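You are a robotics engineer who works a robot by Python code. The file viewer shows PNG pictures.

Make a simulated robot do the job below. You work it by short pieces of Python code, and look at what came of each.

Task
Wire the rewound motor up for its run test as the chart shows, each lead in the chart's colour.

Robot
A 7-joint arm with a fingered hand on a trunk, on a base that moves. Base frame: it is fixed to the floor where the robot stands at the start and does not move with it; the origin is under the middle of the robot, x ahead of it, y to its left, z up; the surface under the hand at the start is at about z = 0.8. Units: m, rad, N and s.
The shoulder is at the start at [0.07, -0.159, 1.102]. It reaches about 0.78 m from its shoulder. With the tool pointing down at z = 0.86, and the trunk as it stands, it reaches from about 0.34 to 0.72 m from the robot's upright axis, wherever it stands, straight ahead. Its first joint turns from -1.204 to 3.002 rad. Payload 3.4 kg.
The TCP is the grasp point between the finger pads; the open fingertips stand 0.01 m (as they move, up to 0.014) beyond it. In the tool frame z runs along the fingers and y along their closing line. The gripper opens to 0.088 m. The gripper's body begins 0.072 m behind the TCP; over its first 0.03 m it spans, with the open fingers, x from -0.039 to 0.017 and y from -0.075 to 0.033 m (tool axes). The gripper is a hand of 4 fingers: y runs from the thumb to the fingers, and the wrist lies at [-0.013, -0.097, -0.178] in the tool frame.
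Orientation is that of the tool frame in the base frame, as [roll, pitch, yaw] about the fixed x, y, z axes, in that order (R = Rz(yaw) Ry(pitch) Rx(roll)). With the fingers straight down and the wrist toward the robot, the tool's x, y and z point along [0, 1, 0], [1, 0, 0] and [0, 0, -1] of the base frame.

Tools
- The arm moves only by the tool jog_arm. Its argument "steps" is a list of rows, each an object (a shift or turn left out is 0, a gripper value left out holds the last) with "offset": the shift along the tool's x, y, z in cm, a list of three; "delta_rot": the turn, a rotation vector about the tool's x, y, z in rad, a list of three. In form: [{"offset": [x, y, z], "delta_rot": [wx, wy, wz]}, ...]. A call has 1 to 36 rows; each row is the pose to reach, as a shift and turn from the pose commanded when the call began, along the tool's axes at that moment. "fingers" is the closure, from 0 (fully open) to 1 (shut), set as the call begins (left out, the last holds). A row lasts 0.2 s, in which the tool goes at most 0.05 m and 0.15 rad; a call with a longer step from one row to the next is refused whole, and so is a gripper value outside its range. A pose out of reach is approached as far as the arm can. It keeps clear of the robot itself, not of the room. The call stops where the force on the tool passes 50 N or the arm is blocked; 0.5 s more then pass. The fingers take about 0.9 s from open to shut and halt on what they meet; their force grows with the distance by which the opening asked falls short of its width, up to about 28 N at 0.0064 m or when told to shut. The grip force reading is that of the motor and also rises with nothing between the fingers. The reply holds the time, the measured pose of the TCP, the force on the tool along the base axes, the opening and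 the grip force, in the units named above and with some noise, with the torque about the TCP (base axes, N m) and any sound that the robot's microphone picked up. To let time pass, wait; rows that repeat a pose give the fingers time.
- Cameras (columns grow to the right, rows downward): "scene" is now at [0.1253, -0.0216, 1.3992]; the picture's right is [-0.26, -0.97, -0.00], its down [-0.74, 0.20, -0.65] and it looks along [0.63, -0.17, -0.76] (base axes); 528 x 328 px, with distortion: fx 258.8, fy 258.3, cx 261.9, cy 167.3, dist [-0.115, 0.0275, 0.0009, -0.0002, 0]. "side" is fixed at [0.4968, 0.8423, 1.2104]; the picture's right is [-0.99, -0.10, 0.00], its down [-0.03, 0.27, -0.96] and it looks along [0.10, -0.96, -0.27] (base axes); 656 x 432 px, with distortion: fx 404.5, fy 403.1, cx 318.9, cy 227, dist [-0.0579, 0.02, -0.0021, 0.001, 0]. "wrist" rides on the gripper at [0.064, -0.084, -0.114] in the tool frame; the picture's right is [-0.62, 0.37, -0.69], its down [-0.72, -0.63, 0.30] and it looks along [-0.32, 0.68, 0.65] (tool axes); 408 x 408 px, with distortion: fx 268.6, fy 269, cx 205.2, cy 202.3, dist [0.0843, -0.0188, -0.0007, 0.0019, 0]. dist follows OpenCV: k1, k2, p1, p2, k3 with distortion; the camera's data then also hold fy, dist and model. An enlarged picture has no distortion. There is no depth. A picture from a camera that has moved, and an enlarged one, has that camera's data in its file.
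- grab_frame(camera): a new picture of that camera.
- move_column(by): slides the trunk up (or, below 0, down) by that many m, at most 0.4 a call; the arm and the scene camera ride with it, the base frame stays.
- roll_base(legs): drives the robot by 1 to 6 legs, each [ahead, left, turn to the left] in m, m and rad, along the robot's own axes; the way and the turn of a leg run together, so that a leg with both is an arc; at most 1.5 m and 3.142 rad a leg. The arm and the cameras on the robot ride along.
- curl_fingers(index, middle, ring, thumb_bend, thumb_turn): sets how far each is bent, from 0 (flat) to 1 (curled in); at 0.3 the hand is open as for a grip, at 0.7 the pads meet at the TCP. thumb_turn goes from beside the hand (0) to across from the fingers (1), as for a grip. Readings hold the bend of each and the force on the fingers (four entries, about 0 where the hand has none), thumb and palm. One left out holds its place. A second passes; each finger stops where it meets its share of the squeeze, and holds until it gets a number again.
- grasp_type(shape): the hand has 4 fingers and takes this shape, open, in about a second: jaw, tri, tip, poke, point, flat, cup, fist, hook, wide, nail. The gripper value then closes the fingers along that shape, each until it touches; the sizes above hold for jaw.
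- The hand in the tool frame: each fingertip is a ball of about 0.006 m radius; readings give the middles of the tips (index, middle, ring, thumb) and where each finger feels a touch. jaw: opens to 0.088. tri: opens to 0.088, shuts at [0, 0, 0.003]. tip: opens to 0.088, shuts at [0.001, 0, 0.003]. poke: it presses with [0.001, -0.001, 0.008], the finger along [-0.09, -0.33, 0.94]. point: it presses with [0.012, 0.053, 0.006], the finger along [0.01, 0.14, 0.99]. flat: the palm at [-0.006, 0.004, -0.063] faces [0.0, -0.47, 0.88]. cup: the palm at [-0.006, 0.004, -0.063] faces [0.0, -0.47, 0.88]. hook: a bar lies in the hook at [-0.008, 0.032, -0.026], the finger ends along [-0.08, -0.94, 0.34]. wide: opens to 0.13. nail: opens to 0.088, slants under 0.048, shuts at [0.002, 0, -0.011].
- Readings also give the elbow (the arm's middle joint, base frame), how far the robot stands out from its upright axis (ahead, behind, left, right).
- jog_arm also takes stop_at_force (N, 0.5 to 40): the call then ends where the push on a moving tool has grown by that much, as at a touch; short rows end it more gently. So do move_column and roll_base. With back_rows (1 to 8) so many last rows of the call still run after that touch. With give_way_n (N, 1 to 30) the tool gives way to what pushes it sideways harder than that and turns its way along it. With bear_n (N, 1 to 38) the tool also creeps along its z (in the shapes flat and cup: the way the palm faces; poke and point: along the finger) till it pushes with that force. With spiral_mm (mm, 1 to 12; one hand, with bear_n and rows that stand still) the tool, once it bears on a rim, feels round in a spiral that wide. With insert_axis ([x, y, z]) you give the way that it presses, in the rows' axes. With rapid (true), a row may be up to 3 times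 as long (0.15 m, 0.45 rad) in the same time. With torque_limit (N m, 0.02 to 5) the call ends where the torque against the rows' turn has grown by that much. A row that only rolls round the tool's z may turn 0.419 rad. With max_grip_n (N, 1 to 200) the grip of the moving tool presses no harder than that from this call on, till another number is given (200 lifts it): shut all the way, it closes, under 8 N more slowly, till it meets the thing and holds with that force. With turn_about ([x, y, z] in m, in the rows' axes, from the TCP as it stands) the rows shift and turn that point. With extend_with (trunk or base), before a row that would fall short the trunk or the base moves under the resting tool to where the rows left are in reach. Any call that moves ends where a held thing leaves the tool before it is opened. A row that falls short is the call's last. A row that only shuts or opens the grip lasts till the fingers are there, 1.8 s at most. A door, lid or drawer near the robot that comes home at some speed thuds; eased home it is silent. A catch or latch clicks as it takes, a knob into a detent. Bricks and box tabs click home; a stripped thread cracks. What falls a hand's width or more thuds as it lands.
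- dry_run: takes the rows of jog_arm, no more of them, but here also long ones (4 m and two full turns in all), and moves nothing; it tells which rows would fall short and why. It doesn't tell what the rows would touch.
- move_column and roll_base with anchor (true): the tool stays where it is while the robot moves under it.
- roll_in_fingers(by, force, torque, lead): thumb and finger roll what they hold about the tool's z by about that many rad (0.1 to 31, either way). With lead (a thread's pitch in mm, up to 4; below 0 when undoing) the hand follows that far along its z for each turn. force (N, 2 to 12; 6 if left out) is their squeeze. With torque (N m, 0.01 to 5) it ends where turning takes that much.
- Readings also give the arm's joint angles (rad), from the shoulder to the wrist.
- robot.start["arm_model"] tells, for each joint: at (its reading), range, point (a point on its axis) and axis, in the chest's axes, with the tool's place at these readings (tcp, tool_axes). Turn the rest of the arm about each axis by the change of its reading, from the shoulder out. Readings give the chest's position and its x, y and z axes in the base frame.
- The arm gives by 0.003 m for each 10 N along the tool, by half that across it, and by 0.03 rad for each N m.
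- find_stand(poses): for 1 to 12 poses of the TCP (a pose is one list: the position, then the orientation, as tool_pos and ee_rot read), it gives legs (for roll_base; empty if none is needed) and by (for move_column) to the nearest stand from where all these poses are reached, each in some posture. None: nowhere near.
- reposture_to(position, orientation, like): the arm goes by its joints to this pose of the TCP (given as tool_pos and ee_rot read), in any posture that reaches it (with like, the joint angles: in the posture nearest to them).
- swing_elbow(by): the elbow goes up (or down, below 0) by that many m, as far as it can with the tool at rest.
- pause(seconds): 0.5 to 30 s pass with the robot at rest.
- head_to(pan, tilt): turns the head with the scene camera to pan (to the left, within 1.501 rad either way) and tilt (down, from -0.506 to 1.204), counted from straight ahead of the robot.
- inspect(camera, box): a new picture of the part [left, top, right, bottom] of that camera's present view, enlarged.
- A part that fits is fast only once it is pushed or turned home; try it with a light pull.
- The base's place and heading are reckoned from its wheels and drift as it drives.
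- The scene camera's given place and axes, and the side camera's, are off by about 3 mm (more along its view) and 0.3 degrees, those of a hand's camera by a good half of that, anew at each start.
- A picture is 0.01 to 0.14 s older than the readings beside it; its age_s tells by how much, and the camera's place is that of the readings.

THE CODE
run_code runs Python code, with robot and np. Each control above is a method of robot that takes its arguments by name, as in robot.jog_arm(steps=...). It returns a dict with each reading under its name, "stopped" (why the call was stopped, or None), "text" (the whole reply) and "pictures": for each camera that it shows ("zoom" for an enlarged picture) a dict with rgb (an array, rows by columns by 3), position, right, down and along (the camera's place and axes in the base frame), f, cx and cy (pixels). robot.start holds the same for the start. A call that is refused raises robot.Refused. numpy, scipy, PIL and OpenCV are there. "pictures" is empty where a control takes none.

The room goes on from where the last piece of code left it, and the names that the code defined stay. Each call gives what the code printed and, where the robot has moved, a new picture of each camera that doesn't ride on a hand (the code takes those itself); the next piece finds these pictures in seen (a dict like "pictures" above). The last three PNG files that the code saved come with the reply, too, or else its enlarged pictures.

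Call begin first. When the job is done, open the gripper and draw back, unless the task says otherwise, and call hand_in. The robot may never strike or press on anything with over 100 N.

Request:
begin()

```text
The code runs in /workdir/runs/start0.
t: 0.0
tool_pos: [0.4414, -0.1179, 1.2435]
ee_rot: [-3.14, -0.003, 1.57]
contact_force: [-0.1, 0.3, 0.1]
moment: [-0.04, 0.01, 0.02]
opening: 0.0874
gripper_force: 0.1
shape: jaw
bend: [0.3, 0.3, 0.3, 0.3, 0.97]
finger forces: [0.1, 0.0, 0.0, 0.0, 0.1, 0.0]
fingertips: [[0.0052, 0.0487, 0.0022], [-0.0087, 0.0503, 0.0035], [-0.0229, 0.0498, 0.0005], [0.0004, -0.0494, 0.001]]
joint angles: [2.707, 0.764, 1.206, 1.691, 1.915, 1.52, -2.286]
elbow: [0.1735, -0.3326, 1.2976]
trunk travel left (down, up): [-0.725, 0.115]
robot x, y, heading: [-0.0021, 0.0013, 0.001]
stands out: [0.506, 0.225, 0.225, 0.408]
chest position: [0.0002, -0.0016, 1.1025]
chest axes: [[1.0, 0.0, -0.0003], [0.0, 1.0, 0.0012], [0.0003, -0.0012, 1.0]]
head pan, tilt: [-0.258, 0.864]
at 0 s; pictures: scene, side
```

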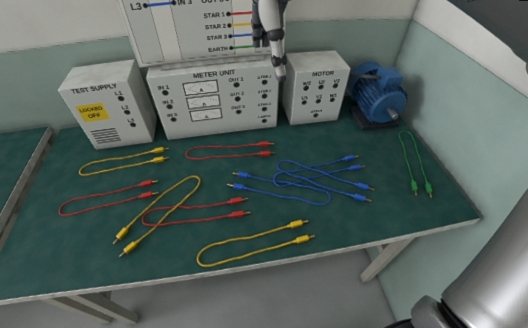

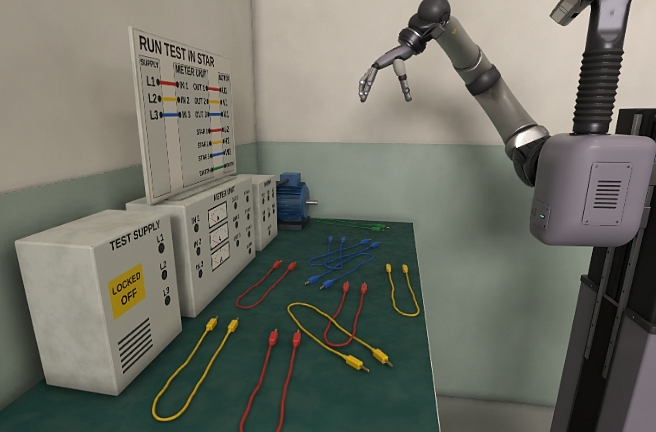

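```python
import time
from PIL import Image
print(robot.start.keys())
print(robot.start['arm_model'])
def save(p,name):
    Image.fromarray(p['rgb']).save(name)
r=robot.inspect(camera='side',box=[120,20,250,210]); save(r['pictures']['zoom'],'a.png'); print(r['text'])
print({k:v for k,v in r['pictures']['zoom'].items() if k!='rgb'})
r=robot.inspect(camera='scene',box=[140,0,360,145]); save(r['pictures']['zoom'],'b.png')
r=robot.grab_frame(camera='wrist'); save(r['pictures']['wrist'],'c.png')
print({k:v for k,v in r['pictures']['wrist'].items() if k!='rgb'})
```

```text
dict_keys(['stopped', 'text', 't', 'tool_pos', 'ee_rot', 'contact_force', 'moment', 'opening', 'gripper_force', 'shape', 'bend', 'finger forces', 'fingertips', 'joint angles', 'elbow', 'trunk travel left (down, up)', 'robot x, y, heading', 'stands out', 'chest position', 'chest axes', 'head pan, tilt', 'pictures', 'arm_model'])
{'at': [2.70683, 0.76376, 1.20672, 1.69192, 1.91532, 1.51966, -2.28708], 'range': [[-1.15192, 2.96706], [-0.40143, 2.56563], [-2.56563, 2.56563], [0.03491, 2.51327], [-2.86234, 2.86234], [-2.00713, 2.00713], [-3.00197, 3.00197]], 'point': [[0.0697, -0.0908, 0.0004], [0.0697, -0.1575, 0.0005], [0.0952, -0.2154, 0.0555], [0.1717, -0.3314, 0.1964], [0.2342, -0.2781, 0.2495], [0.3443, -0.1283, 0.3197], [0.3774, -0.1283, 0.2758]], 'axis': [[0.0, -1.0, 0.0012], [0.9071, -0.0005, -0.421], [0.3041, -0.6908, 0.656], [-0.744, 0.2579, 0.6164], [0.5539, 0.754, 0.353], [-0.603, 0.6557, -0.4543], [0.6016, -0.0002, -0.7988]], 'slides': [False, False, False, False, False, False, False], 'tcp': [0.4411, -0.1157, 0.1418], 'tool_axes': [[-0.0008, 1.0, -0.0008], [1.0, 0.0008, -0.0003], [-0.0003, -0.0008, -1.0]]}
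2.24 times; it has an f, cx and cy of its own
{'position': array([0.4968, 0.8423, 1.2104]), 'right': array([-0.9948, -0.1021,  0.    ]), 'down': array([-0.0275,  0.2677, -0.9631]), 'along': array([ 0.0984, -0.9581, -0.2691]), 'f': 905.9, 'cx': 633.6, 'cy': 475.5, 'age_s': 0.105}
{'position': array([ 0.3578, -0.055 ,  1.3575]), 'right': array([ 0.37  , -0.6204,  0.6916]), 'down': array([-0.6294, -0.7149, -0.3046]), 'along': array([ 0.6833, -0.3226, -0.655 ]), 'f': 268.6, 'cx': 205.2, 'cy': 202.3, 'fy': 269.0, 'dist': array([ 0.0843, -0.0188, -0.0007,  0.0019,  0.    ]), 'model': 'radial', 'age_s': 0.096}
at 0 s; pictures: a.png, b.png, c.png
```

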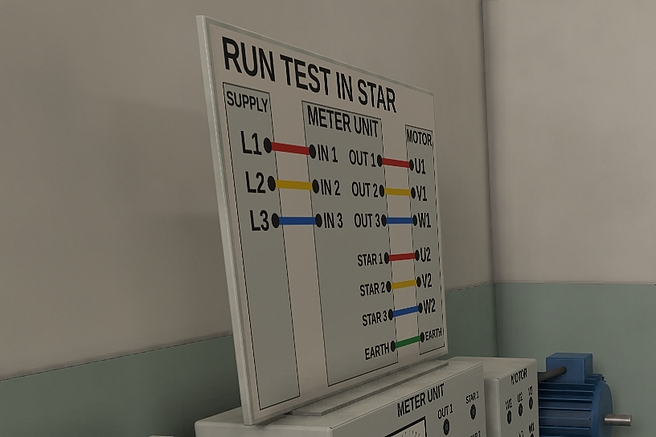

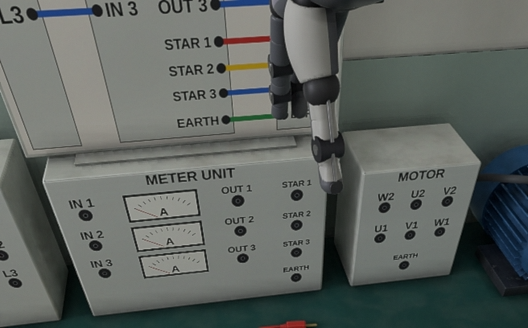

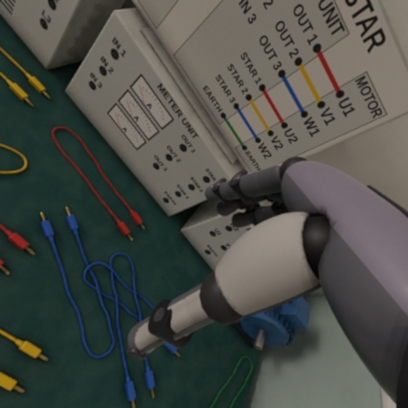

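```python
r=robot.inspect(camera='scene',box=[40,130,290,285]); save(r['pictures']['zoom'],'a.png'); Z1=r['pictures']['zoom']
r=robot.inspect(camera='scene',box=[210,115,460,270]); save(r['pictures']['zoom'],'b.png'); Z2=r['pictures']['zoom']
r=robot.inspect(camera='side',box=[130,200,450,420]); save(r['pictures']['zoom'],'c.png'); Z3=r['pictures']['zoom']
for Z in (Z1,Z2,Z3): print({k:v for k,v in Z.items() if k!='rgb'},Z['rgb'].shape)
```

```text
{'position': array([ 0.1253, -0.0216,  1.3992]), 'right': array([-0.2561, -0.9667, -0.0011]), 'down': array([-0.7353,  0.1955, -0.6489]), 'along': array([ 0.6275, -0.1654, -0.7609]), 'f': 497.6, 'cx': 471.7, 'cy': 78.5, 'age_s': 0.087} (328, 528, 3)
{'position': array([ 0.1253, -0.0216,  1.3992]), 'right': array([-0.2561, -0.9667, -0.0011]), 'down': array([-0.7353,  0.1955, -0.6489]), 'along': array([ 0.6275, -0.1654, -0.7609]), 'f': 505.6, 'cx': 105.6, 'cy': 110.3, 'age_s': 0.087} (328, 528, 3)
{'position': array([0.4968, 0.8423, 1.2104]), 'right': array([-0.9948, -0.1021,  0.    ]), 'down': array([-0.0275,  0.2677, -0.9631]), 'along': array([ 0.0984, -0.9581, -0.2691]), 'f': 781.0, 'cx': 386.4, 'cy': 52.6, 'age_s': 0.105} (437, 656, 3)
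at 0 s; pictures: a.png, b.png, c.png
```

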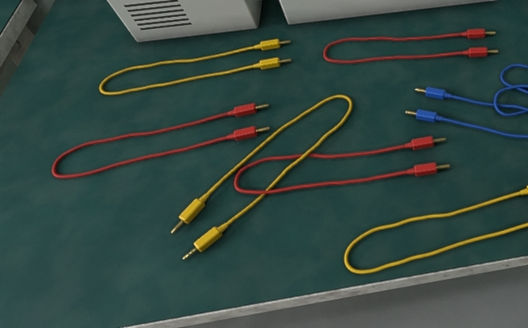

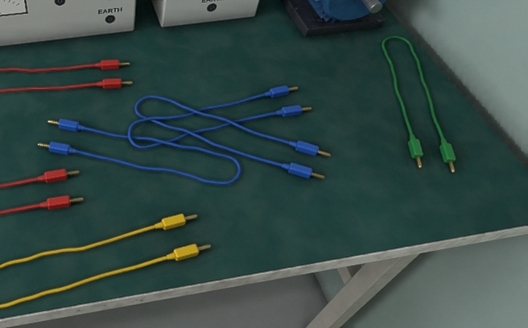

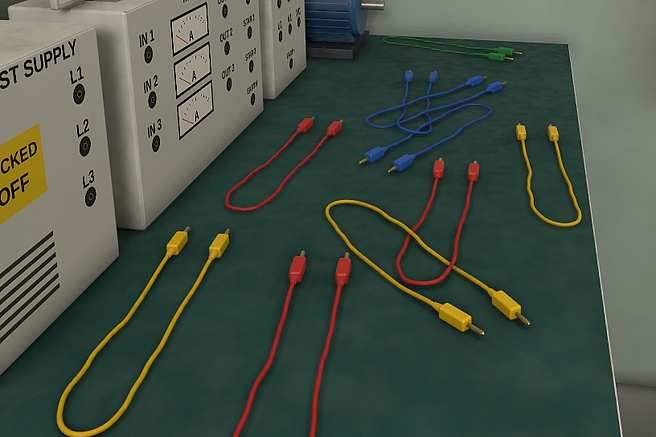

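```python
import cv2
from scipy.spatial.transform import Rotation as Rot
np.set_printoptions(precision=4,suppress=True,linewidth=150)
def camR(p):
    R=np.array([p['right'],p['down'],p['along']],float)
    u,s,vt=np.linalg.svd(R); return u@vt
def KD(p):
    K=np.array([[p['f'],0,p['cx']],[0,p.get('fy',p['f']),p['cy']],[0,0,1.]])
    D=np.array(p.get('dist',np.zeros(5)),float)
    return K,D
def ray(p,uv):
    K,D=KD(p)
    n=cv2.undistortPoints(np.array([[uv]],float),K,D)[0,0]
    d=camR(p).T@np.array([n[0],n[1],1.]); return np.array(p['position'],float),d/np.linalg.norm(d)
def proj(p,X):
    K,D=KD(p); X=np.atleast_2d(np.array(X,float))
    Xc=(X-np.array(p['position']))@camR(p).T
    x=Xc[:,0]/Xc[:,2]; y=Xc[:,1]/Xc[:,2]; r2=x*x+y*y
    k=1+D[0]*r2+D[1]*r2*r2+D[4]*r2**3
    xd=x*k+2*D[2]*x*y+D[3]*(r2+2*x*x); yd=y*k+D[2]*(r2+2*y*y)+2*D[3]*x*y
    return np.stack([K[0,0]*xd+K[0,2],K[1,1]*yd+K[1,2]],1)
def onplane(p,uv,n,d):
    o,v=ray(p,uv); n=np.array(n,float); t=(d-o@n)/(v@n); return o+t*v
def onz(p,uv,z): return onplane(p,uv,[0,0,1],z)
def tri(obs):
    A=np.zeros((3,3));b=np.zeros(3);rs=[]
    for p,uv in obs:
        o,v=ray(p,uv); M=np.eye(3)-np.outer(v,v); A+=M;b+=M@o; rs.append((o,M))
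    X=np.linalg.solve(A,b); return X,[float(np.linalg.norm(M@(X-o))) for o,M in rs]
def zoom(cam,box):
    return robot.inspect(camera=cam,box=[int(b) for b in box])['pictures']['zoom']
def up(p,name,s=2):
    im=Image.fromarray(p['rgb']); im.resize((im.width*s,im.height*s),Image.LANCZOS).save(name)
t0=time.time()
A=zoom('scene',[270,60,358,125]); up(A,'a.png')
B=zoom('scene',[100,75,200,140]); up(B,'b.png')
C=zoom('side',[190,170,300,280]); up(C,'c.png')
print(time.time()-t0)
```

```text
5.303261756896973
at 0 s; pictures: a.png, b.png, c.png
```

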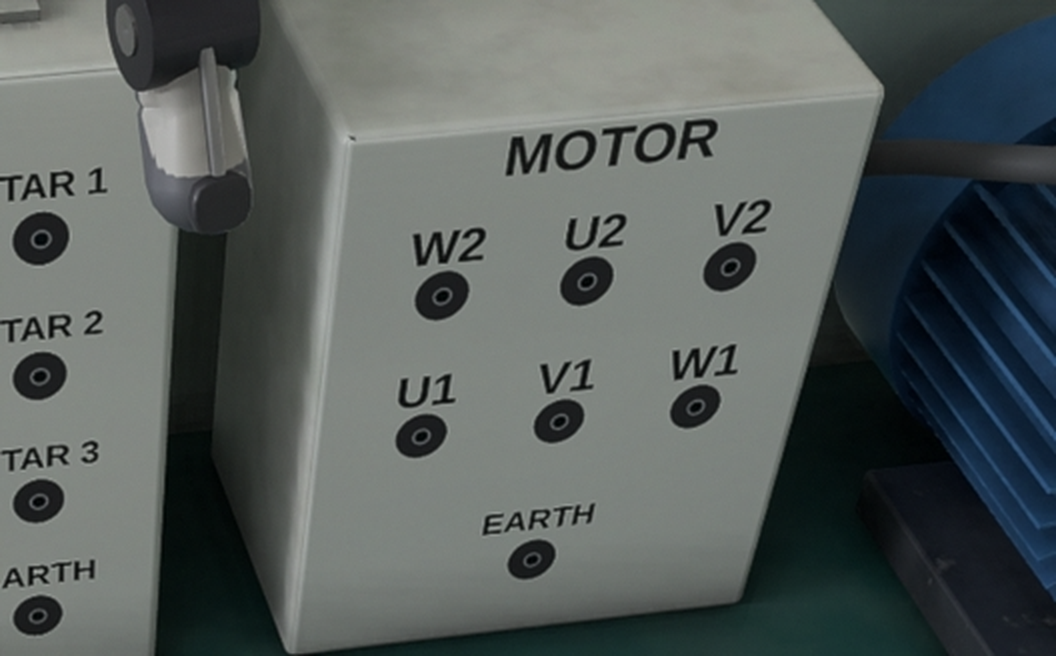

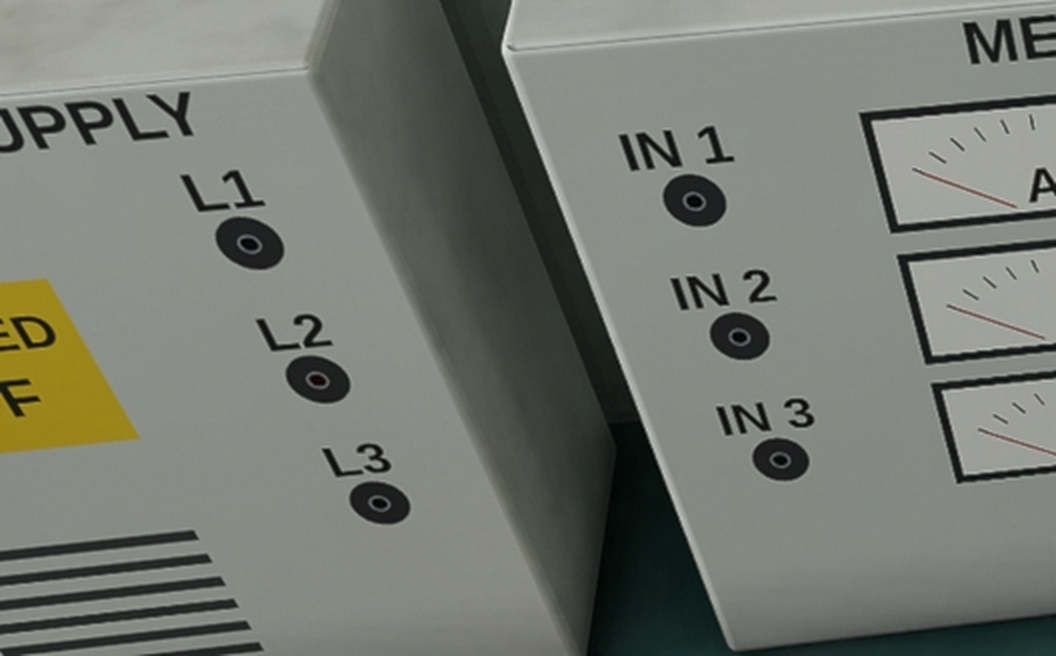

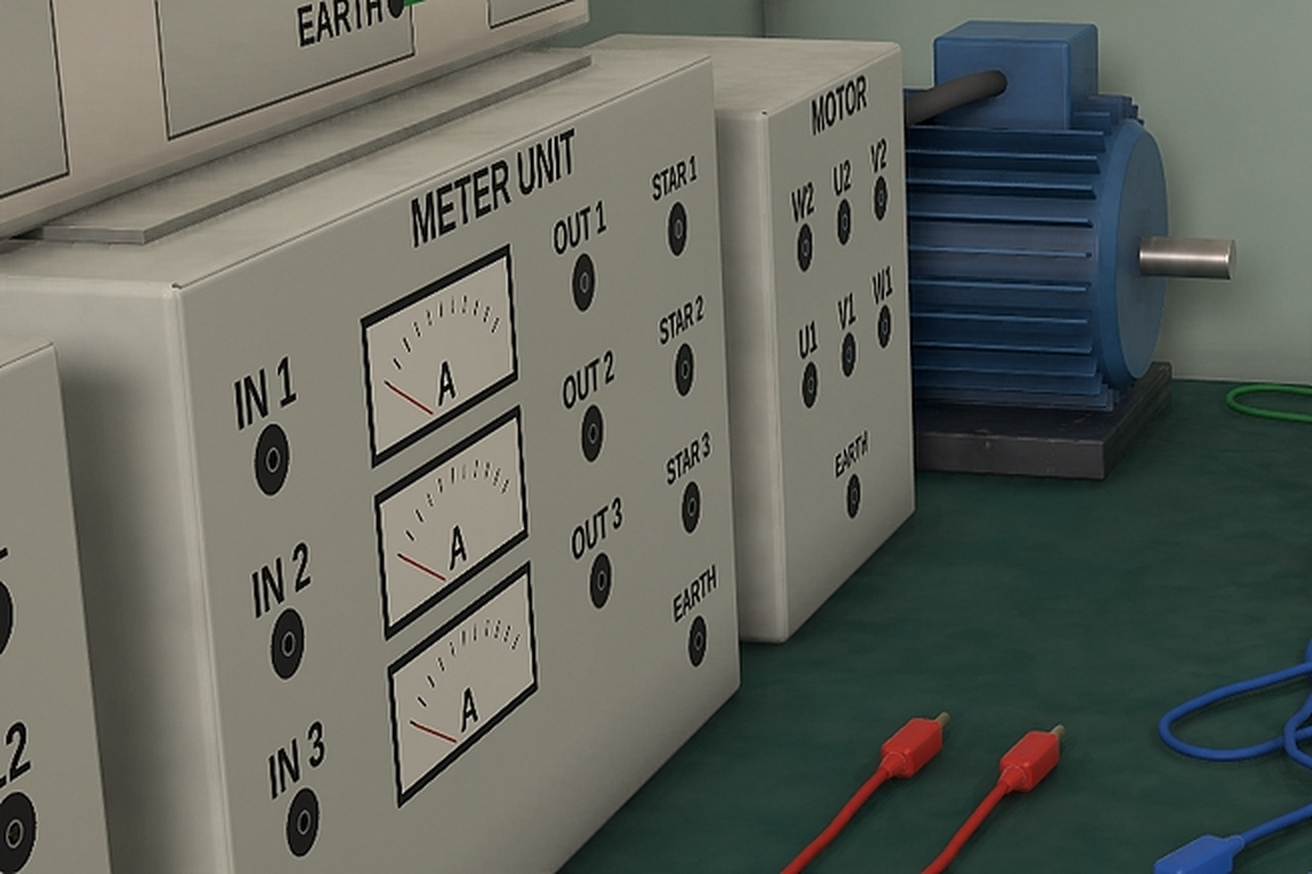

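```python
def h(u,v,s=2): return ((u+0.5)/s-0.5,(v+0.5)/s-0.5)
pts={'W2':[(A,442,296),(C,805,247)],'U2':[(A,587,281),(C,844,222)],'V2':[(A,730,267),(C,881,198)],
'U1':[(A,421,436),(C,810,385)],'V1':[(A,559,421),(C,849,354)],'W1':[(A,695,407),(C,885,326)],'ME':[(A,532,559),(C,853,496)],
'S1':[(A,41,238),(C,678,229)],'S2':[(A,40,376),(C,685,370)],'S3':[(A,39,501),(C,691,507)],'E':[(A,38,615),(C,698,641)],
'I1':[(B,694,201),(C,273,459)],'I2':[(B,739,336),(C,289,644)],'I3':[(B,780,460),(C,304,822)]}
SK={}
for k,o in pts.items():
    X,res=tri([(p,h(u,v)) for p,u,v in o]); SK[k]=X; print(k,X,np.round(res,4))
D=zoom('scene',[210,70,298,125]); up(D,'a.png')
E=zoom('side',[120,220,220,330]); up(E,'b.png')
```

```text
W2 [ 0.7852 -0.3405  0.9513] [0.0054 0.0054]
U2 [ 0.7812 -0.3902  0.9512] [0.0053 0.0053]
V2 [ 0.7766 -0.4396  0.9514] [0.0054 0.0054]
U1 [ 0.7852 -0.3404  0.8964] [0.0053 0.0053]
V1 [ 0.7807 -0.3898  0.8969] [0.0054 0.0054]
W1 [ 0.7763 -0.4391  0.8969] [0.0055 0.0055]
ME [ 0.781  -0.39    0.8368] [0.0053 0.0053]
S1 [ 0.7969 -0.2066  0.9858] [0.0049 0.0049]
S2 [ 0.7967 -0.2066  0.9359] [0.0049 0.0049]
S3 [ 0.7968 -0.2067  0.8861] [0.005 0.005]
E [ 0.7965 -0.2066  0.8365] [0.0049 0.0049]
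I1 [0.8217 0.0869 0.9854] [0.0046 0.0046]
I2 [0.8216 0.0868 0.9356] [0.0044 0.0044]
I3 [0.8214 0.0868 0.8857] [0.0046 0.0046]
at 0 s; pictures: a.png, b.png
```

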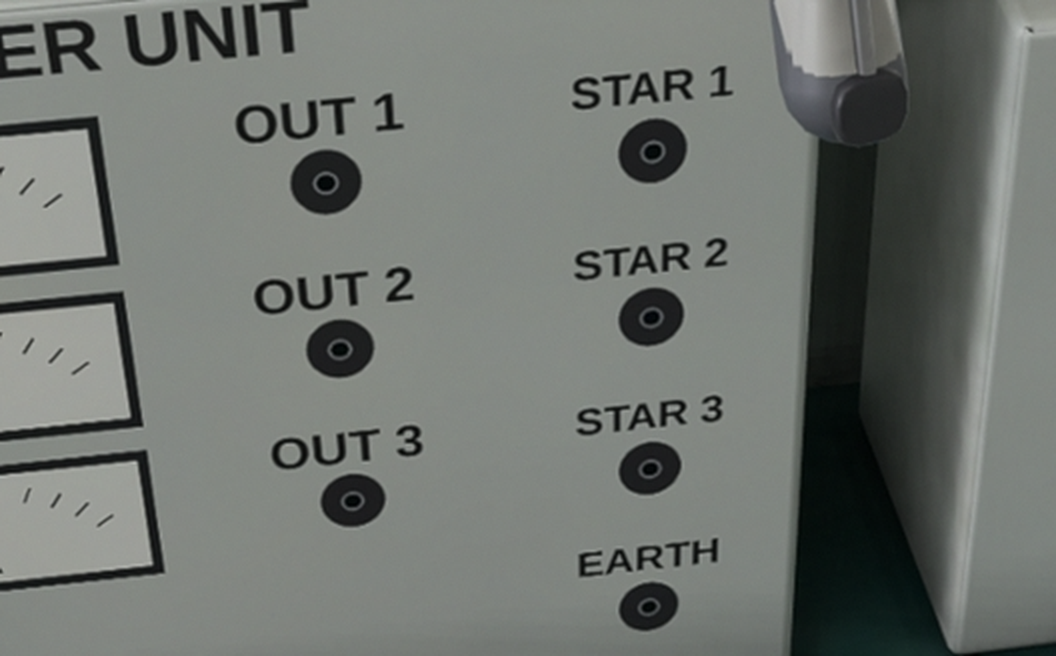

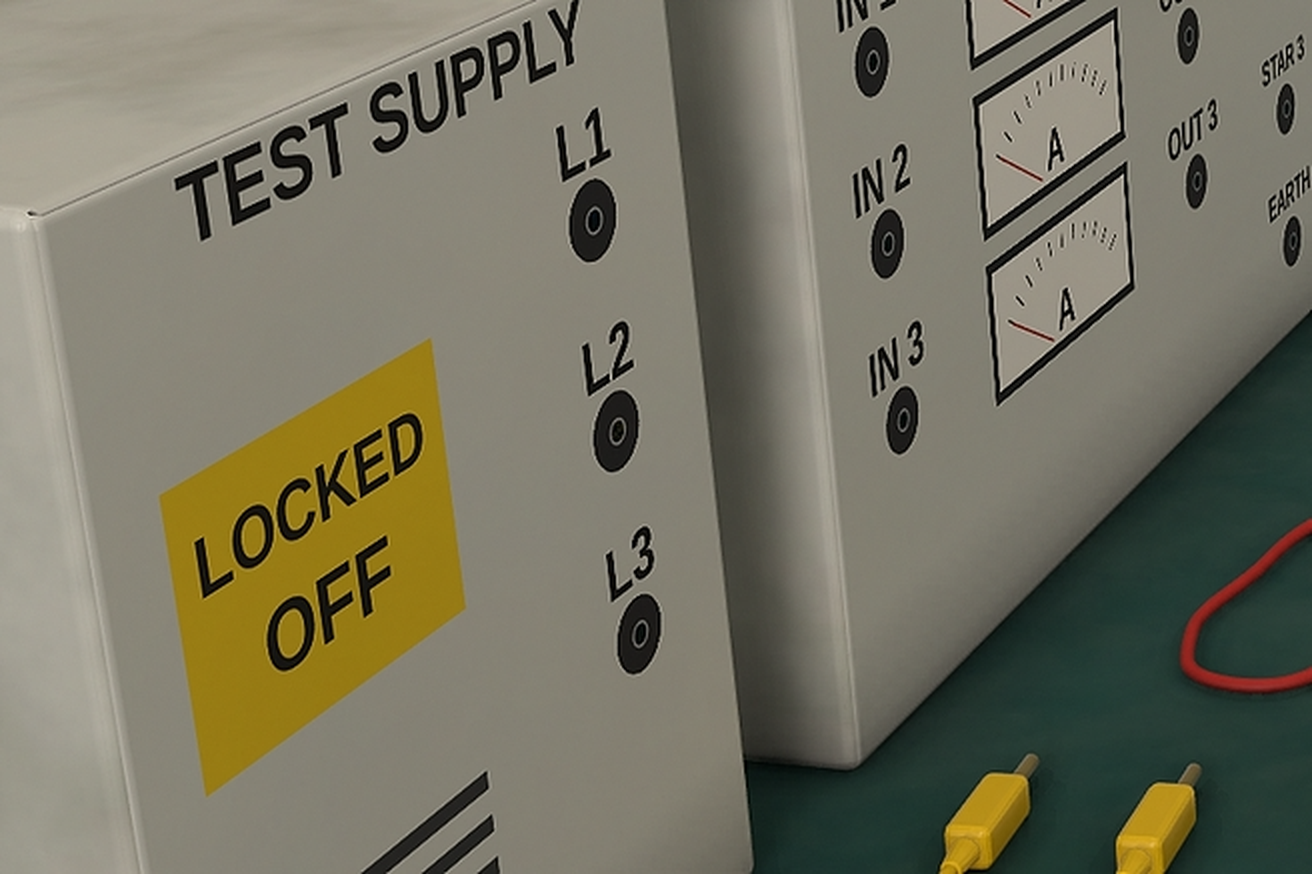

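```python
pts={'O1':[(D,326,182),(C,584,282)],'O2':[(D,340,349),(C,593,433)],'O3':[(D,353,500),(C,601,581)],
'L1':[(B,249,243),(E,594,220)],'L2':[(B,318,379),(E,617,431)],'L3':[(B,380,503),(E,640,633)]}
for k,o in pts.items():
    X,res=tri([(p,h(u,v)) for p,u,v in o]); SK[k]=X; print(k,X,np.round(res,4))
F=zoom('scene',[125,135,185,172]); up(F,'a.png')
G=zoom('side',[190,305,260,350]); up(G,'b.png')
def ortho(ps,x0,x1,y0,y1,z,res=0.001):
    xs=np.arange(x1,x0,-res); ys=np.arange(y1,y0,-res)
    Y,X=np.meshgrid(ys,xs); P=np.stack([X.ravel(),Y.ravel(),np.full(X.size,z)],1)
    out=np.zeros(X.shape+(3,),np.uint8)
    for p in ps:
        uv=proj(p,P).reshape(X.shape+(2,)).astype(np.float32)
        H,W=p['rgb'].shape[:2]
        front=(((P-np.array(p['position']))@np.array(p['along']))>0).reshape(X.shape)
        m=(uv[...,0]>=0)&(uv[...,0]<=W-1)&(uv[...,1]>=0)&(uv[...,1]<=H-1)&front
        im=cv2.remap(p['rgb'],uv[...,0],uv[...,1],cv2.INTER_CUBIC)
        out[m]=im[m]
    return out
def ortho_grid(ps,x0,x1,y0,y1,z,name,res=0.001,step=0.05):
    im=ortho(ps,x0,x1,y0,y1,z,res).copy()
    for x in np.arange(np.ceil(x0/step)*step,x1,step):
        r=int(round((x1-x)/res)); cv2.line(im,(0,r),(12,r),(255,255,255),1); cv2.putText(im,'%.2f'%x,(14,r+4),0,0.4,(255,255,255),1)
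        for y in np.arange(np.ceil(y0/step)*step,y1,step):
            c=int(round((y1-y)/res)); cv2.circle(im,(c,r),1,(255,255,255),-1)
    for y in np.arange(np.ceil(y0/step)*step,y1,step):
        c=int(round((y1-y)/res)); cv2.line(im,(c,0),(c,12),(255,255,255),1); cv2.putText(im,'%.2f'%y,(c-16,26),0,0.4,(255,255,255),1)
    Image.fromarray(im).save(name); return im
ortho_grid([robot.start['pictures']['scene'],Z1,Z2],0.25,0.9,-0.75,0.55,0.807,'c.png');
```

```text
O1 [ 0.8041 -0.1223  0.9857] [0.0049 0.0049]
O2 [ 0.8038 -0.1222  0.9359] [0.0049 0.0049]
O3 [ 0.8039 -0.1223  0.8859] [0.0047 0.0047]
L1 [0.8328 0.2163 0.9853] [0.0042 0.0042]
L2 [0.8329 0.216  0.9353] [0.0042 0.0042]
L3 [0.8326 0.2159 0.8854] [0.0044 0.0044]
at 0 s; pictures: a.png, b.png, c.png
```

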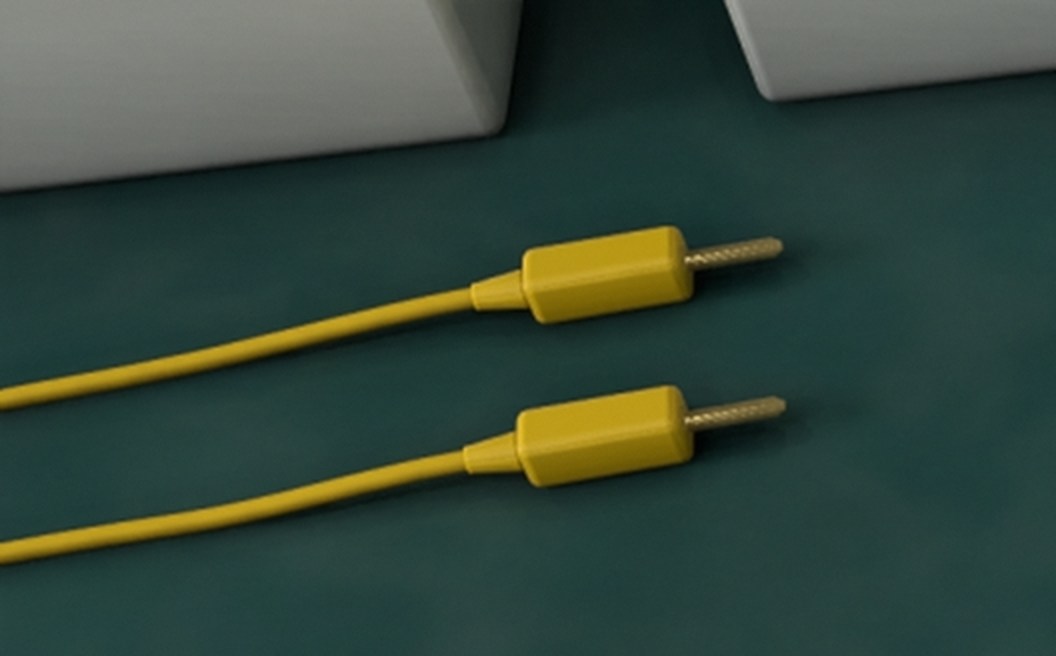

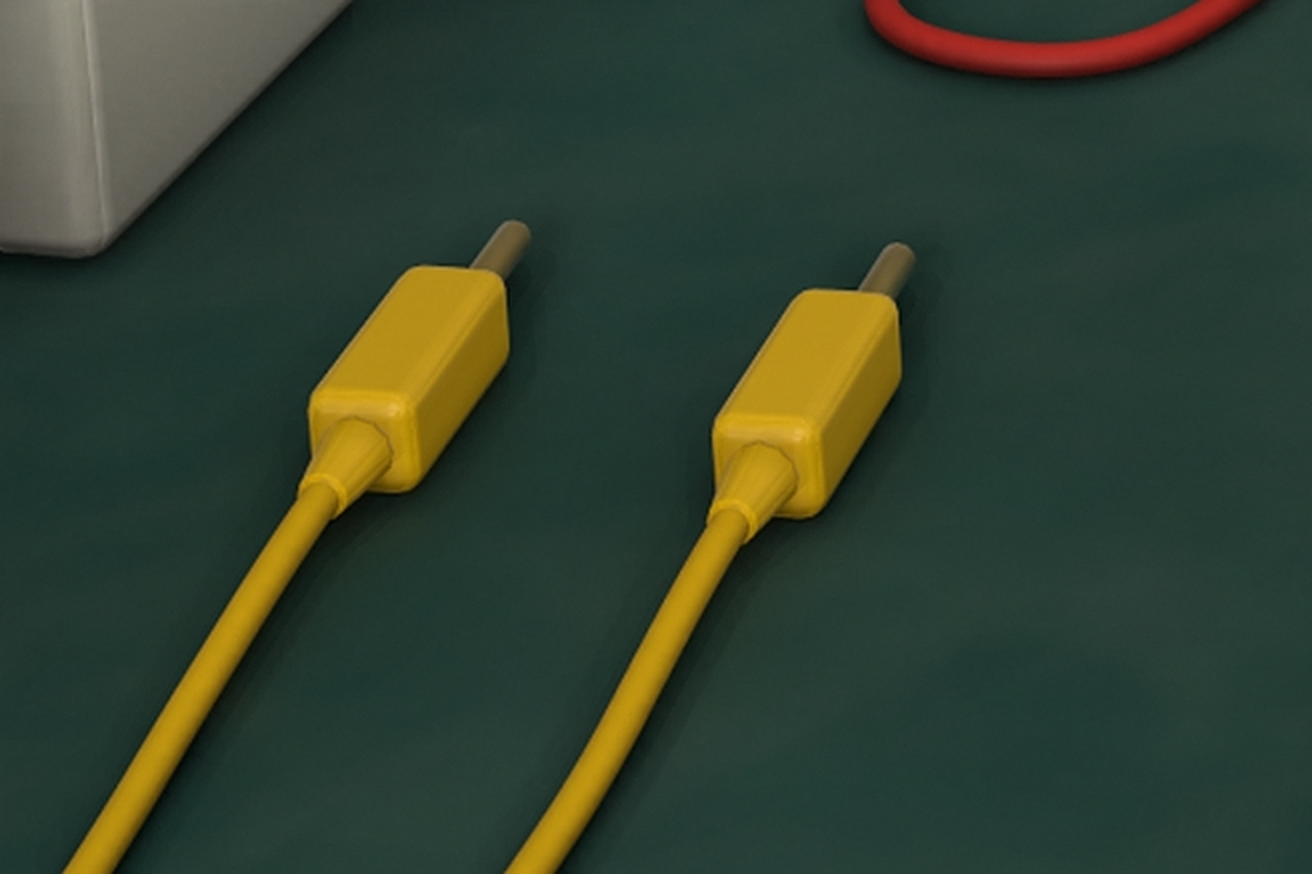

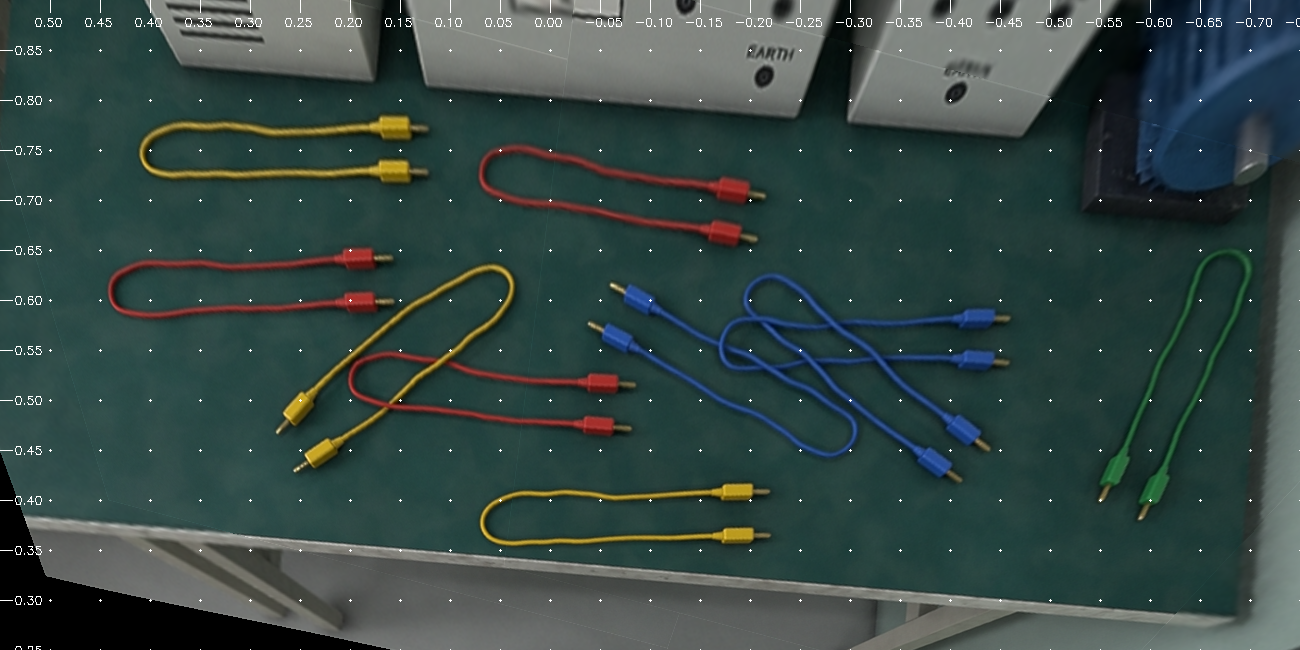

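```python
def show(r,keys=('t','tool_pos','ee_rot','contact_force','moment','opening','gripper_force','bend','finger forces','fingertips','joint angles','elbow','stopped')):
    print({k:r.get(k) for k in keys})
def boxat(p,X,w,hh=None):
    u,v=proj(p,X)[0]; H,W=p['rgb'].shape[:2]
    if hh is None: hh=w*H/W
    l=int(round(min(max(u-w/2,0),W-w))); t=int(round(min(max(v-hh/2,0),H-hh)))
    return [l,t,int(l+w),int(t+round(hh))]
SIDE=robot.start['pictures']['side']
def tile(ims,name,cols=2):
    ims=[i['rgb'] if isinstance(i,dict) else i for i in ims]
    H=max(i.shape[0] for i in ims); W=max(i.shape[1] for i in ims)
    rows=(len(ims)+cols-1)//cols
    out=np.zeros((rows*H,cols*W,3),np.uint8)
    for k,i in enumerate(ims): out[k//cols*H:k//cols*H+i.shape[0],k%cols*W:k%cols*W+i.shape[1]]=i
    Image.fromarray(out).save(name)
ims=[];ims2=[]
for sh in ['tip','nail','tri']:
    r=robot.grasp_type(shape=sh); print(sh); show(r,('opening','bend','fingertips'))
    r=robot.jog_arm(steps=[{'offset':[0,0,0]}]*5,fingers=0.83); show(r,('opening','bend','fingertips'))
    ims.append(zoom('side',boxat(SIDE,[0.42,-0.118,1.29],130)))
    ims2.append(robot.grab_frame(camera='wrist')['pictures']['wrist'])
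print(r['text'])
tile(ims,'a.png'); tile(ims2,'b.png',3)
```

```text
tip
{'opening': 0.0881, 'bend': [0.31, 0.9, 0.93, 0.33, 0.97], 'fingertips': [[0.0001, 0.0492, 0.0016], [-0.0077, -0.0029, -0.035], [-0.0218, -0.0059, -0.0443], [0.0004, -0.0494, 0.001]]}
{'opening': 0.0136, 'bend': [0.63, 0.93, 0.95, 0.64, 1.0], 'fingertips': [[0.0005, 0.0131, 0.0041], [-0.0063, -0.0033, -0.0388], [-0.0215, -0.0056, -0.0461], [0.0006, -0.0138, 0.0019]]}
nail
{'opening': 0.0815, 'bend': [0.3, 0.93, 0.95, 0.36, 0.98], 'fingertips': [[0.0, 0.0484, 0.0022], [-0.0078, -0.0024, -0.0388], [-0.0215, -0.0056, -0.0461], [-0.0008, -0.0484, 0.0015]]}
{'opening': 0.0131, 'bend': [0.72, 0.93, 0.95, 0.5, 1.0], 'fingertips': [[0.0017, 0.0129, -0.0102], [-0.0069, -0.0026, -0.0395], [-0.0215, -0.0056, -0.0461], [0.0017, -0.0139, -0.0107]]}
tri
{'opening': 0.0797, 'bend': [0.32, 0.35, 0.95, 0.34, 0.98], 'fingertips': [[0.0055, 0.0479, 0.0021], [-0.0084, 0.0447, 0.0041], [-0.0215, -0.0056, -0.0461], [0.0011, -0.0485, 0.0025]]}
{'opening': 0.0148, 'bend': [0.63, 0.64, 0.95, 0.63, 1.0], 'fingertips': [[0.0084, 0.0133, 0.0028], [-0.0074, 0.0128, 0.0028], [-0.0207, -0.0058, -0.0474], [0.0, -0.0134, 0.0023]]}
t: 11.3
tool_pos: [0.4413, -0.1167, 1.2442]
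ee_rot: [-3.14, -0.004, 1.57]
contact_force: [0.3, -0.9, -0.8]
mean force: [0.0, 0.07, 0.29]
moment: [-0.04, -0.01, -0.01]
opening: 0.0148
gripper_force: 0.1
shape: tri
bend: [0.63, 0.64, 0.95, 0.63, 1.0]
finger forces: [0.0, 0.0, 0.1, 0.0, 0.0, 0.0]
fingertips: [[0.0084, 0.0133, 0.0028], [-0.0074, 0.0128, 0.0028], [-0.0207, -0.0058, -0.0474], [0.0, -0.0134, 0.0023]]
joint angles: [2.707, 0.759, 1.208, 1.689, 1.918, 1.52, -2.283]
elbow: [0.1735, -0.3292, 1.3]
joints allow a turn about the tool's z of: [1.745, -0.698]
trunk travel left (down, up): [-0.725, 0.115]
robot x, y, heading: [-0.0021, 0.0013, 0.001]
stands out: [0.487, 0.225, 0.225, 0.407]
chest position: [0.0002, -0.0016, 1.1025]
chest axes: [[1.0, 0.0, -0.0003], [0.0, 1.0, 0.0012], [0.0003, -0.0012, 1.0]]
head pan, tilt: [-0.258, 0.864]
at 11 s; pictures: scene, side, a.png, b.png
```

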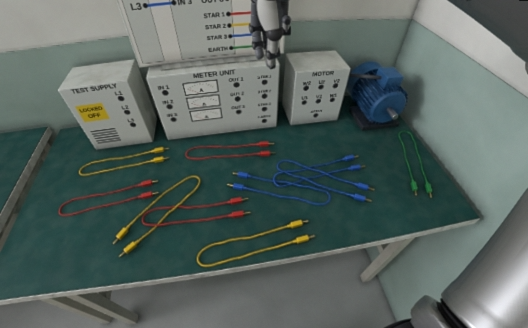

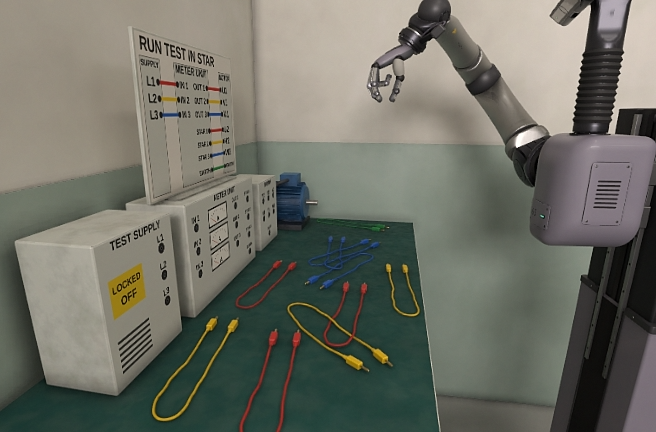

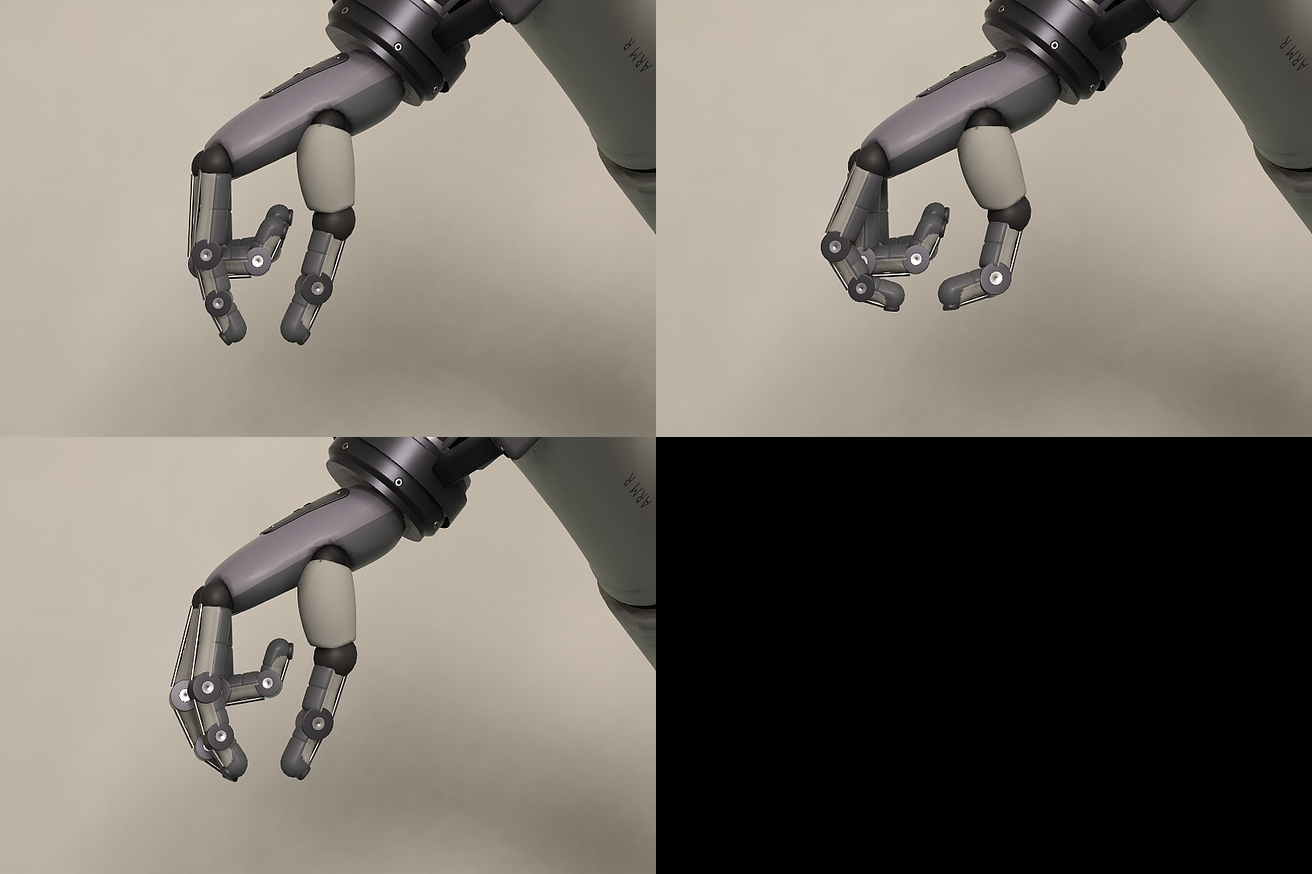

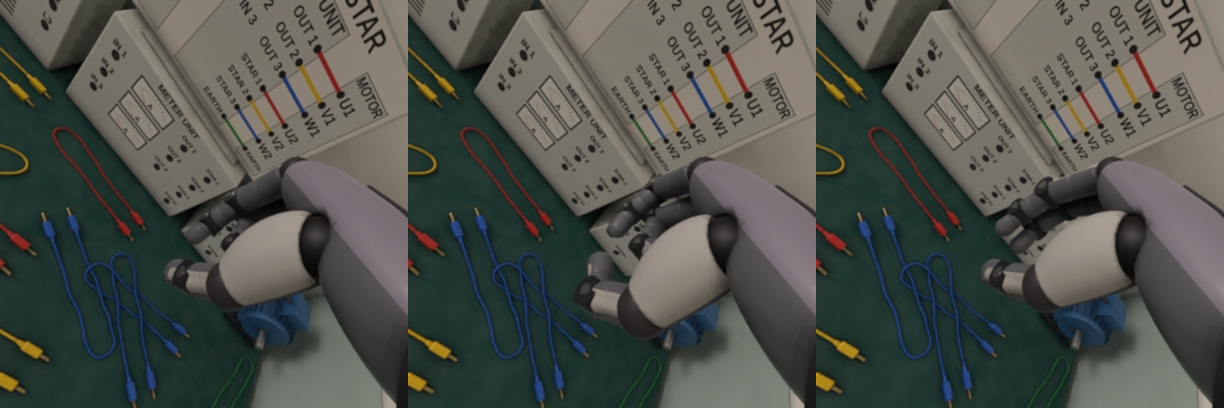

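```python
AM=robot.start['arm_model']
Q0=np.array(AM['at']); QR=np.array(AM['range']); AP=np.array(AM['point']); AX=np.array(AM['axis']); AX/=np.linalg.norm(AX,axis=1)[:,None]
def orth(R):
    u,s,vt=np.linalg.svd(R); return u@vt
TR0=orth(np.array(AM['tool_axes']).T); TP0=np.array(AM['tcp'])
def rodr(a,t):
    K=np.array([[0,-a[2],a[1]],[a[2],0,-a[0]],[-a[1],a[0],0]]); return np.eye(3)+np.sin(t)*K+(1-np.cos(t))*K@K
def fk(q):
    R=np.eye(3);t=np.zeros(3);pts=[];axs=[]
    for i in range(7):
        pts.append(R@AP[i]+t); axs.append(R@AX[i])
        Ri=rodr(AX[i],q[i]-Q0[i]); t=R@(AP[i]-Ri@AP[i])+t; R=R@Ri
    return R@TP0+t,R@TR0,np.array(pts),np.array(axs)
def rv(R): return Rot.from_matrix(R).as_rotvec()
def ik(p,R,q,it=60,m=0.08):
    q=np.array(q,float)
    for k in range(it):
        P,Rr,pts,axs=fk(q)
        e=np.r_[p-P,0.3*rv(R@Rr.T)]
        if np.linalg.norm(e)<2e-4: return q,True
        J=np.vstack([np.cross(axs,P-pts).T,0.3*axs.T])
        free=np.ones(7,bool)
        for _ in range(3):
            Jf=J*free
            dq=Jf.T@np.linalg.solve(Jf@Jf.T+1e-4*np.eye(6),e)
            hit=free&(((q<=QR[:,0]+m+1e-6)&(dq<0))|((q>=QR[:,1]-m-1e-6)&(dq>0)))
            if not hit.any(): break
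            free&=~hit
        s=np.abs(dq).max()
        if s>0.4: dq*=0.4/s
        q=np.clip(q+dq,QR[:,0]+m,QR[:,1]-m)
    return q,False
def Rg(yaw,th):
    a=np.array([np.cos(yaw),np.sin(yaw),0]); up_=np.array([0,0,1.])
    z=np.sin(th)*a-np.cos(th)*up_; x=np.cos(th)*a+np.sin(th)*up_
    return np.stack([x,np.cross(z,x),z],1)
rng=np.random.default_rng(0)
def sols(p,R,n=20,m=0.08):
    out=[]
    for k in range(n):
        q,ok=ik(p,R,rng.uniform(QR[:,0],QR[:,1]),m=m)
        if ok: out.append(q)
    return out
d2r=np.pi/180
chest=np.array([0.0,0,1.10])
for P in ([0.45,-0.15,0.808],[0.6,-0.15,0.808],[0.5,0.1,0.808],[0.5,-0.4,0.808]):
    print(P)
    for yaw in range(-180,180,30):
        s=sols(np.array(P)-chest,Rg(yaw*d2r,40*d2r),10)
        if s:
            best=max(s,key=lambda q:np.min(np.minimum(q-QR[:,0],QR[:,1]-q)))
            print('  ',yaw,len(s),np.round(best,2),np.round(fk(best)[2][3]+chest,2))
        else: print('  ',yaw,0)
```

```text
[0.45, -0.15, 0.808]
   -180 3 [ 1.73  0.26  0.15  0.92  0.35 -1.56 -1.64] [ 0.34 -0.23  1.11]
   -150 4 [ 1.55  0.21  0.57  0.64 -0.26 -1.84 -1.74] [ 0.35 -0.2   1.07]
   -120 5 [ 1.62  0.01  0.36  0.72 -0.36 -1.85 -2.11] [ 0.35 -0.15  1.09]
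   -90 3 [ 1.8  -0.24  0.09  1.07  2.77  1.6   0.68] [ 0.34 -0.09  1.14]
   -60 4 [1.66 0.22 0.89 1.46 1.69 1.84 0.88] [ 0.35 -0.2   1.11]
   -30 3 [1.87 0.17 0.66 1.84 1.48 1.57 0.77] [ 0.34 -0.19  1.16]
   0 7 [2.01 0.17 0.47 2.15 1.04 1.37 0.73] [ 0.33 -0.19  1.2 ]
   30 5 [1.8  0.83 0.63 2.32 0.25 1.41 0.1 ] [ 0.27 -0.35  1.12]
   60 5 [ 2.18  0.44 -0.02  2.28 -0.34  0.95  0.61] [ 0.29 -0.28  1.22]
   90 6 [ 1.87  1.29  0.65  2.04  0.55  0.09 -1.37] [ 0.17 -0.42  1.11]
   120 6 [ 1.52  1.2   1.1   1.7  -0.53 -0.6  -0.59] [ 0.19 -0.41  1.08]
   150 3 [ 1.9   0.51  0.19  1.31  0.46 -1.13 -1.47] [ 0.31 -0.29  1.15]
[0.6, -0.15, 0.808]
   -180 0
   -150 0
   -120 0
   -90 0
   -60 0
   -30 2 [1.36 0.23 1.33 1.06 0.84 1.83 0.09] [ 0.34 -0.19  1.04]
   0 8 [1.9  0.12 0.47 1.54 1.18 1.13 0.28] [ 0.34 -0.18  1.17]
   30 4 [ 1.66  0.7   0.9   1.75  0.45  1.08 -0.2 ] [ 0.3  -0.32  1.1 ]
   60 6 [ 2.03  0.36  0.14  1.7  -0.32  0.5   0.73] [ 0.32 -0.25  1.19]
   90 9 [ 1.94  0.34  0.02  1.38 -1.58  0.63  1.66] [ 0.33 -0.25  1.17]
   120 9 [ 1.55  0.53  0.7   0.73  0.25 -1.   -0.92] [ 0.32 -0.28  1.07]
   150 0
[0.5, 0.1, 0.808]
   -180 0
   -150 0
   -120 0
   -90 0
   -60 0
   -30 0
   0 4 [ 1.4  -0.21  1.19  1.26  0.9   1.88  0.21] [ 0.33 -0.07  1.04]
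   30 4 [ 0.4  -0.07  2.19  1.68  2.56 -1.66  2.1 ] [ 0.19 -0.12  0.85]
   60 4 [1.84 0.06 0.73 1.88 0.48 1.04 0.09] [ 0.35 -0.15  1.16]
   90 5 [ 1.06  0.59  1.63  1.83  0.45  0.73 -1.32] [ 0.29 -0.29  0.98]
   120 8 [ 1.77  0.3   0.7   1.53  0.85 -0.2  -1.31] [ 0.34 -0.22  1.13]
   150 4 [ 1.34  0.3   1.38  1.01 -0.64 -0.93 -0.56] [ 0.34 -0.21  1.03]
[0.5, -0.4, 0.808]
   -180 0
   -150 0
   -120 0
   -90 6 [ 1.08 -0.02 -2.24  0.57 -1.62  1.85 -0.26] [ 0.33 -0.17  0.99]
   -60 6 [1.79 0.61 0.56 1.31 1.47 1.53 0.38] [ 0.31 -0.3   1.13]
   -30 4 [ 2.05  0.14 -0.19  1.72  1.47  0.73  0.55] [ 0.33 -0.2   1.2 ]
   0 7 [ 0.31 -0.24 -2.45  1.91  2.68 -1.07  1.01] [ 0.17 -0.11  0.84]
   30 5 [ 1.36  1.56  1.23  1.86  0.26  0.58 -0.66] [ 0.1  -0.44  1.09]
   60 7 [ 1.28  1.54  1.33  1.57 -0.81 -0.18  0.1 ] [ 0.1  -0.44  1.08]
   90 6 [ 1.88  0.77 -0.29  1.06 -1.96  1.11  1.79] [ 0.26 -0.36  1.13]
   120 0
   150 0
at 11 s; pictures: none, as the robot has not moved
```

```python
r=robot.grasp_type(shape='tip')
L=[]
for i in range(6):
    r=robot.pause(seconds=0.5); L.append(np.r_[r['tool_pos'],r['ee_rot'],r['contact_force'],r['mean force']])
print(np.array(L))
for i in range(3):
    g=robot.grab_frame(camera='wrist'); p=g['pictures']['wrist']; print(list(g.keys()),p['position'],p['right'],p['along'])
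r=robot.head_to(pan=0.0,tilt=1.2); print(r['pictures'].keys())
p=robot.grab_frame(camera='scene')['pictures']['scene']; up(p,'a.png')
print({k:v for k,v in p.items() if k!='rgb'})
for uv in [(10,300),(264,320),(520,300)]: print(onz(p,uv,0))
```

```text
[[ 0.4413 -0.1167  1.2442 -3.14   -0.004   1.57    0.4    -0.3     0.8     0.2     0.05    0.01  ]
 [ 0.4413 -0.1167  1.2442 -3.14   -0.004   1.57    0.2    -0.7     0.8    -0.06   -0.11   -0.04  ]
 [ 0.4413 -0.1167  1.2442 -3.14   -0.004   1.57    0.8    -0.9    -0.1     0.1    -0.03   -0.12  ]
 [ 0.4413 -0.1167  1.2442 -3.14   -0.004   1.57   -0.2     0.9     0.1    -0.04    0.19   -0.48  ]
 [ 0.4413 -0.1167  1.2442 -3.14   -0.004   1.57    0.6     0.1    -0.4     0.02    0.04    0.37  ]
 [ 0.4413 -0.1167  1.2442 -3.14   -0.004   1.57   -0.2     0.      0.4     0.22    0.33    0.03  ]]
['stopped', 'text', 'taken', 'pictures'] [ 0.3582 -0.0541  1.359 ] [ 0.3706 -0.6205  0.6912] [ 0.6834 -0.3218 -0.6553]
['stopped', 'text', 'taken', 'pictures'] [ 0.3582 -0.0541  1.359 ] [ 0.3706 -0.6205  0.6912] [ 0.6834 -0.3218 -0.6553]
['stopped', 'text', 'taken', 'pictures'] [ 0.3582 -0.0541  1.359 ] [ 0.3706 -0.6205  0.6912] [ 0.6834 -0.3218 -0.6553]
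dict_keys([])
{'position': array([ 0.1064, -0.0017,  1.3767]), 'right': array([-0.0014, -1.    , -0.0012]), 'down': array([-0.9317,  0.0017, -0.3631]), 'along': array([ 0.3631,  0.0006, -0.9317]), 'f': 258.8, 'cx': 261.9, 'cy': 167.3, 'fy': 258.3, 'dist': array([-0.115 ,  0.0275,  0.0009, -0.0002,  0.    ]), 'model': 'radial', 'age_s': 0.098}
[-0.1011  1.3211  0.    ]
[-0.1432 -0.0099  0.    ]
[-0.1063 -1.3546  0.    ]
at 21 s; pictures: scene, side, a.png
```

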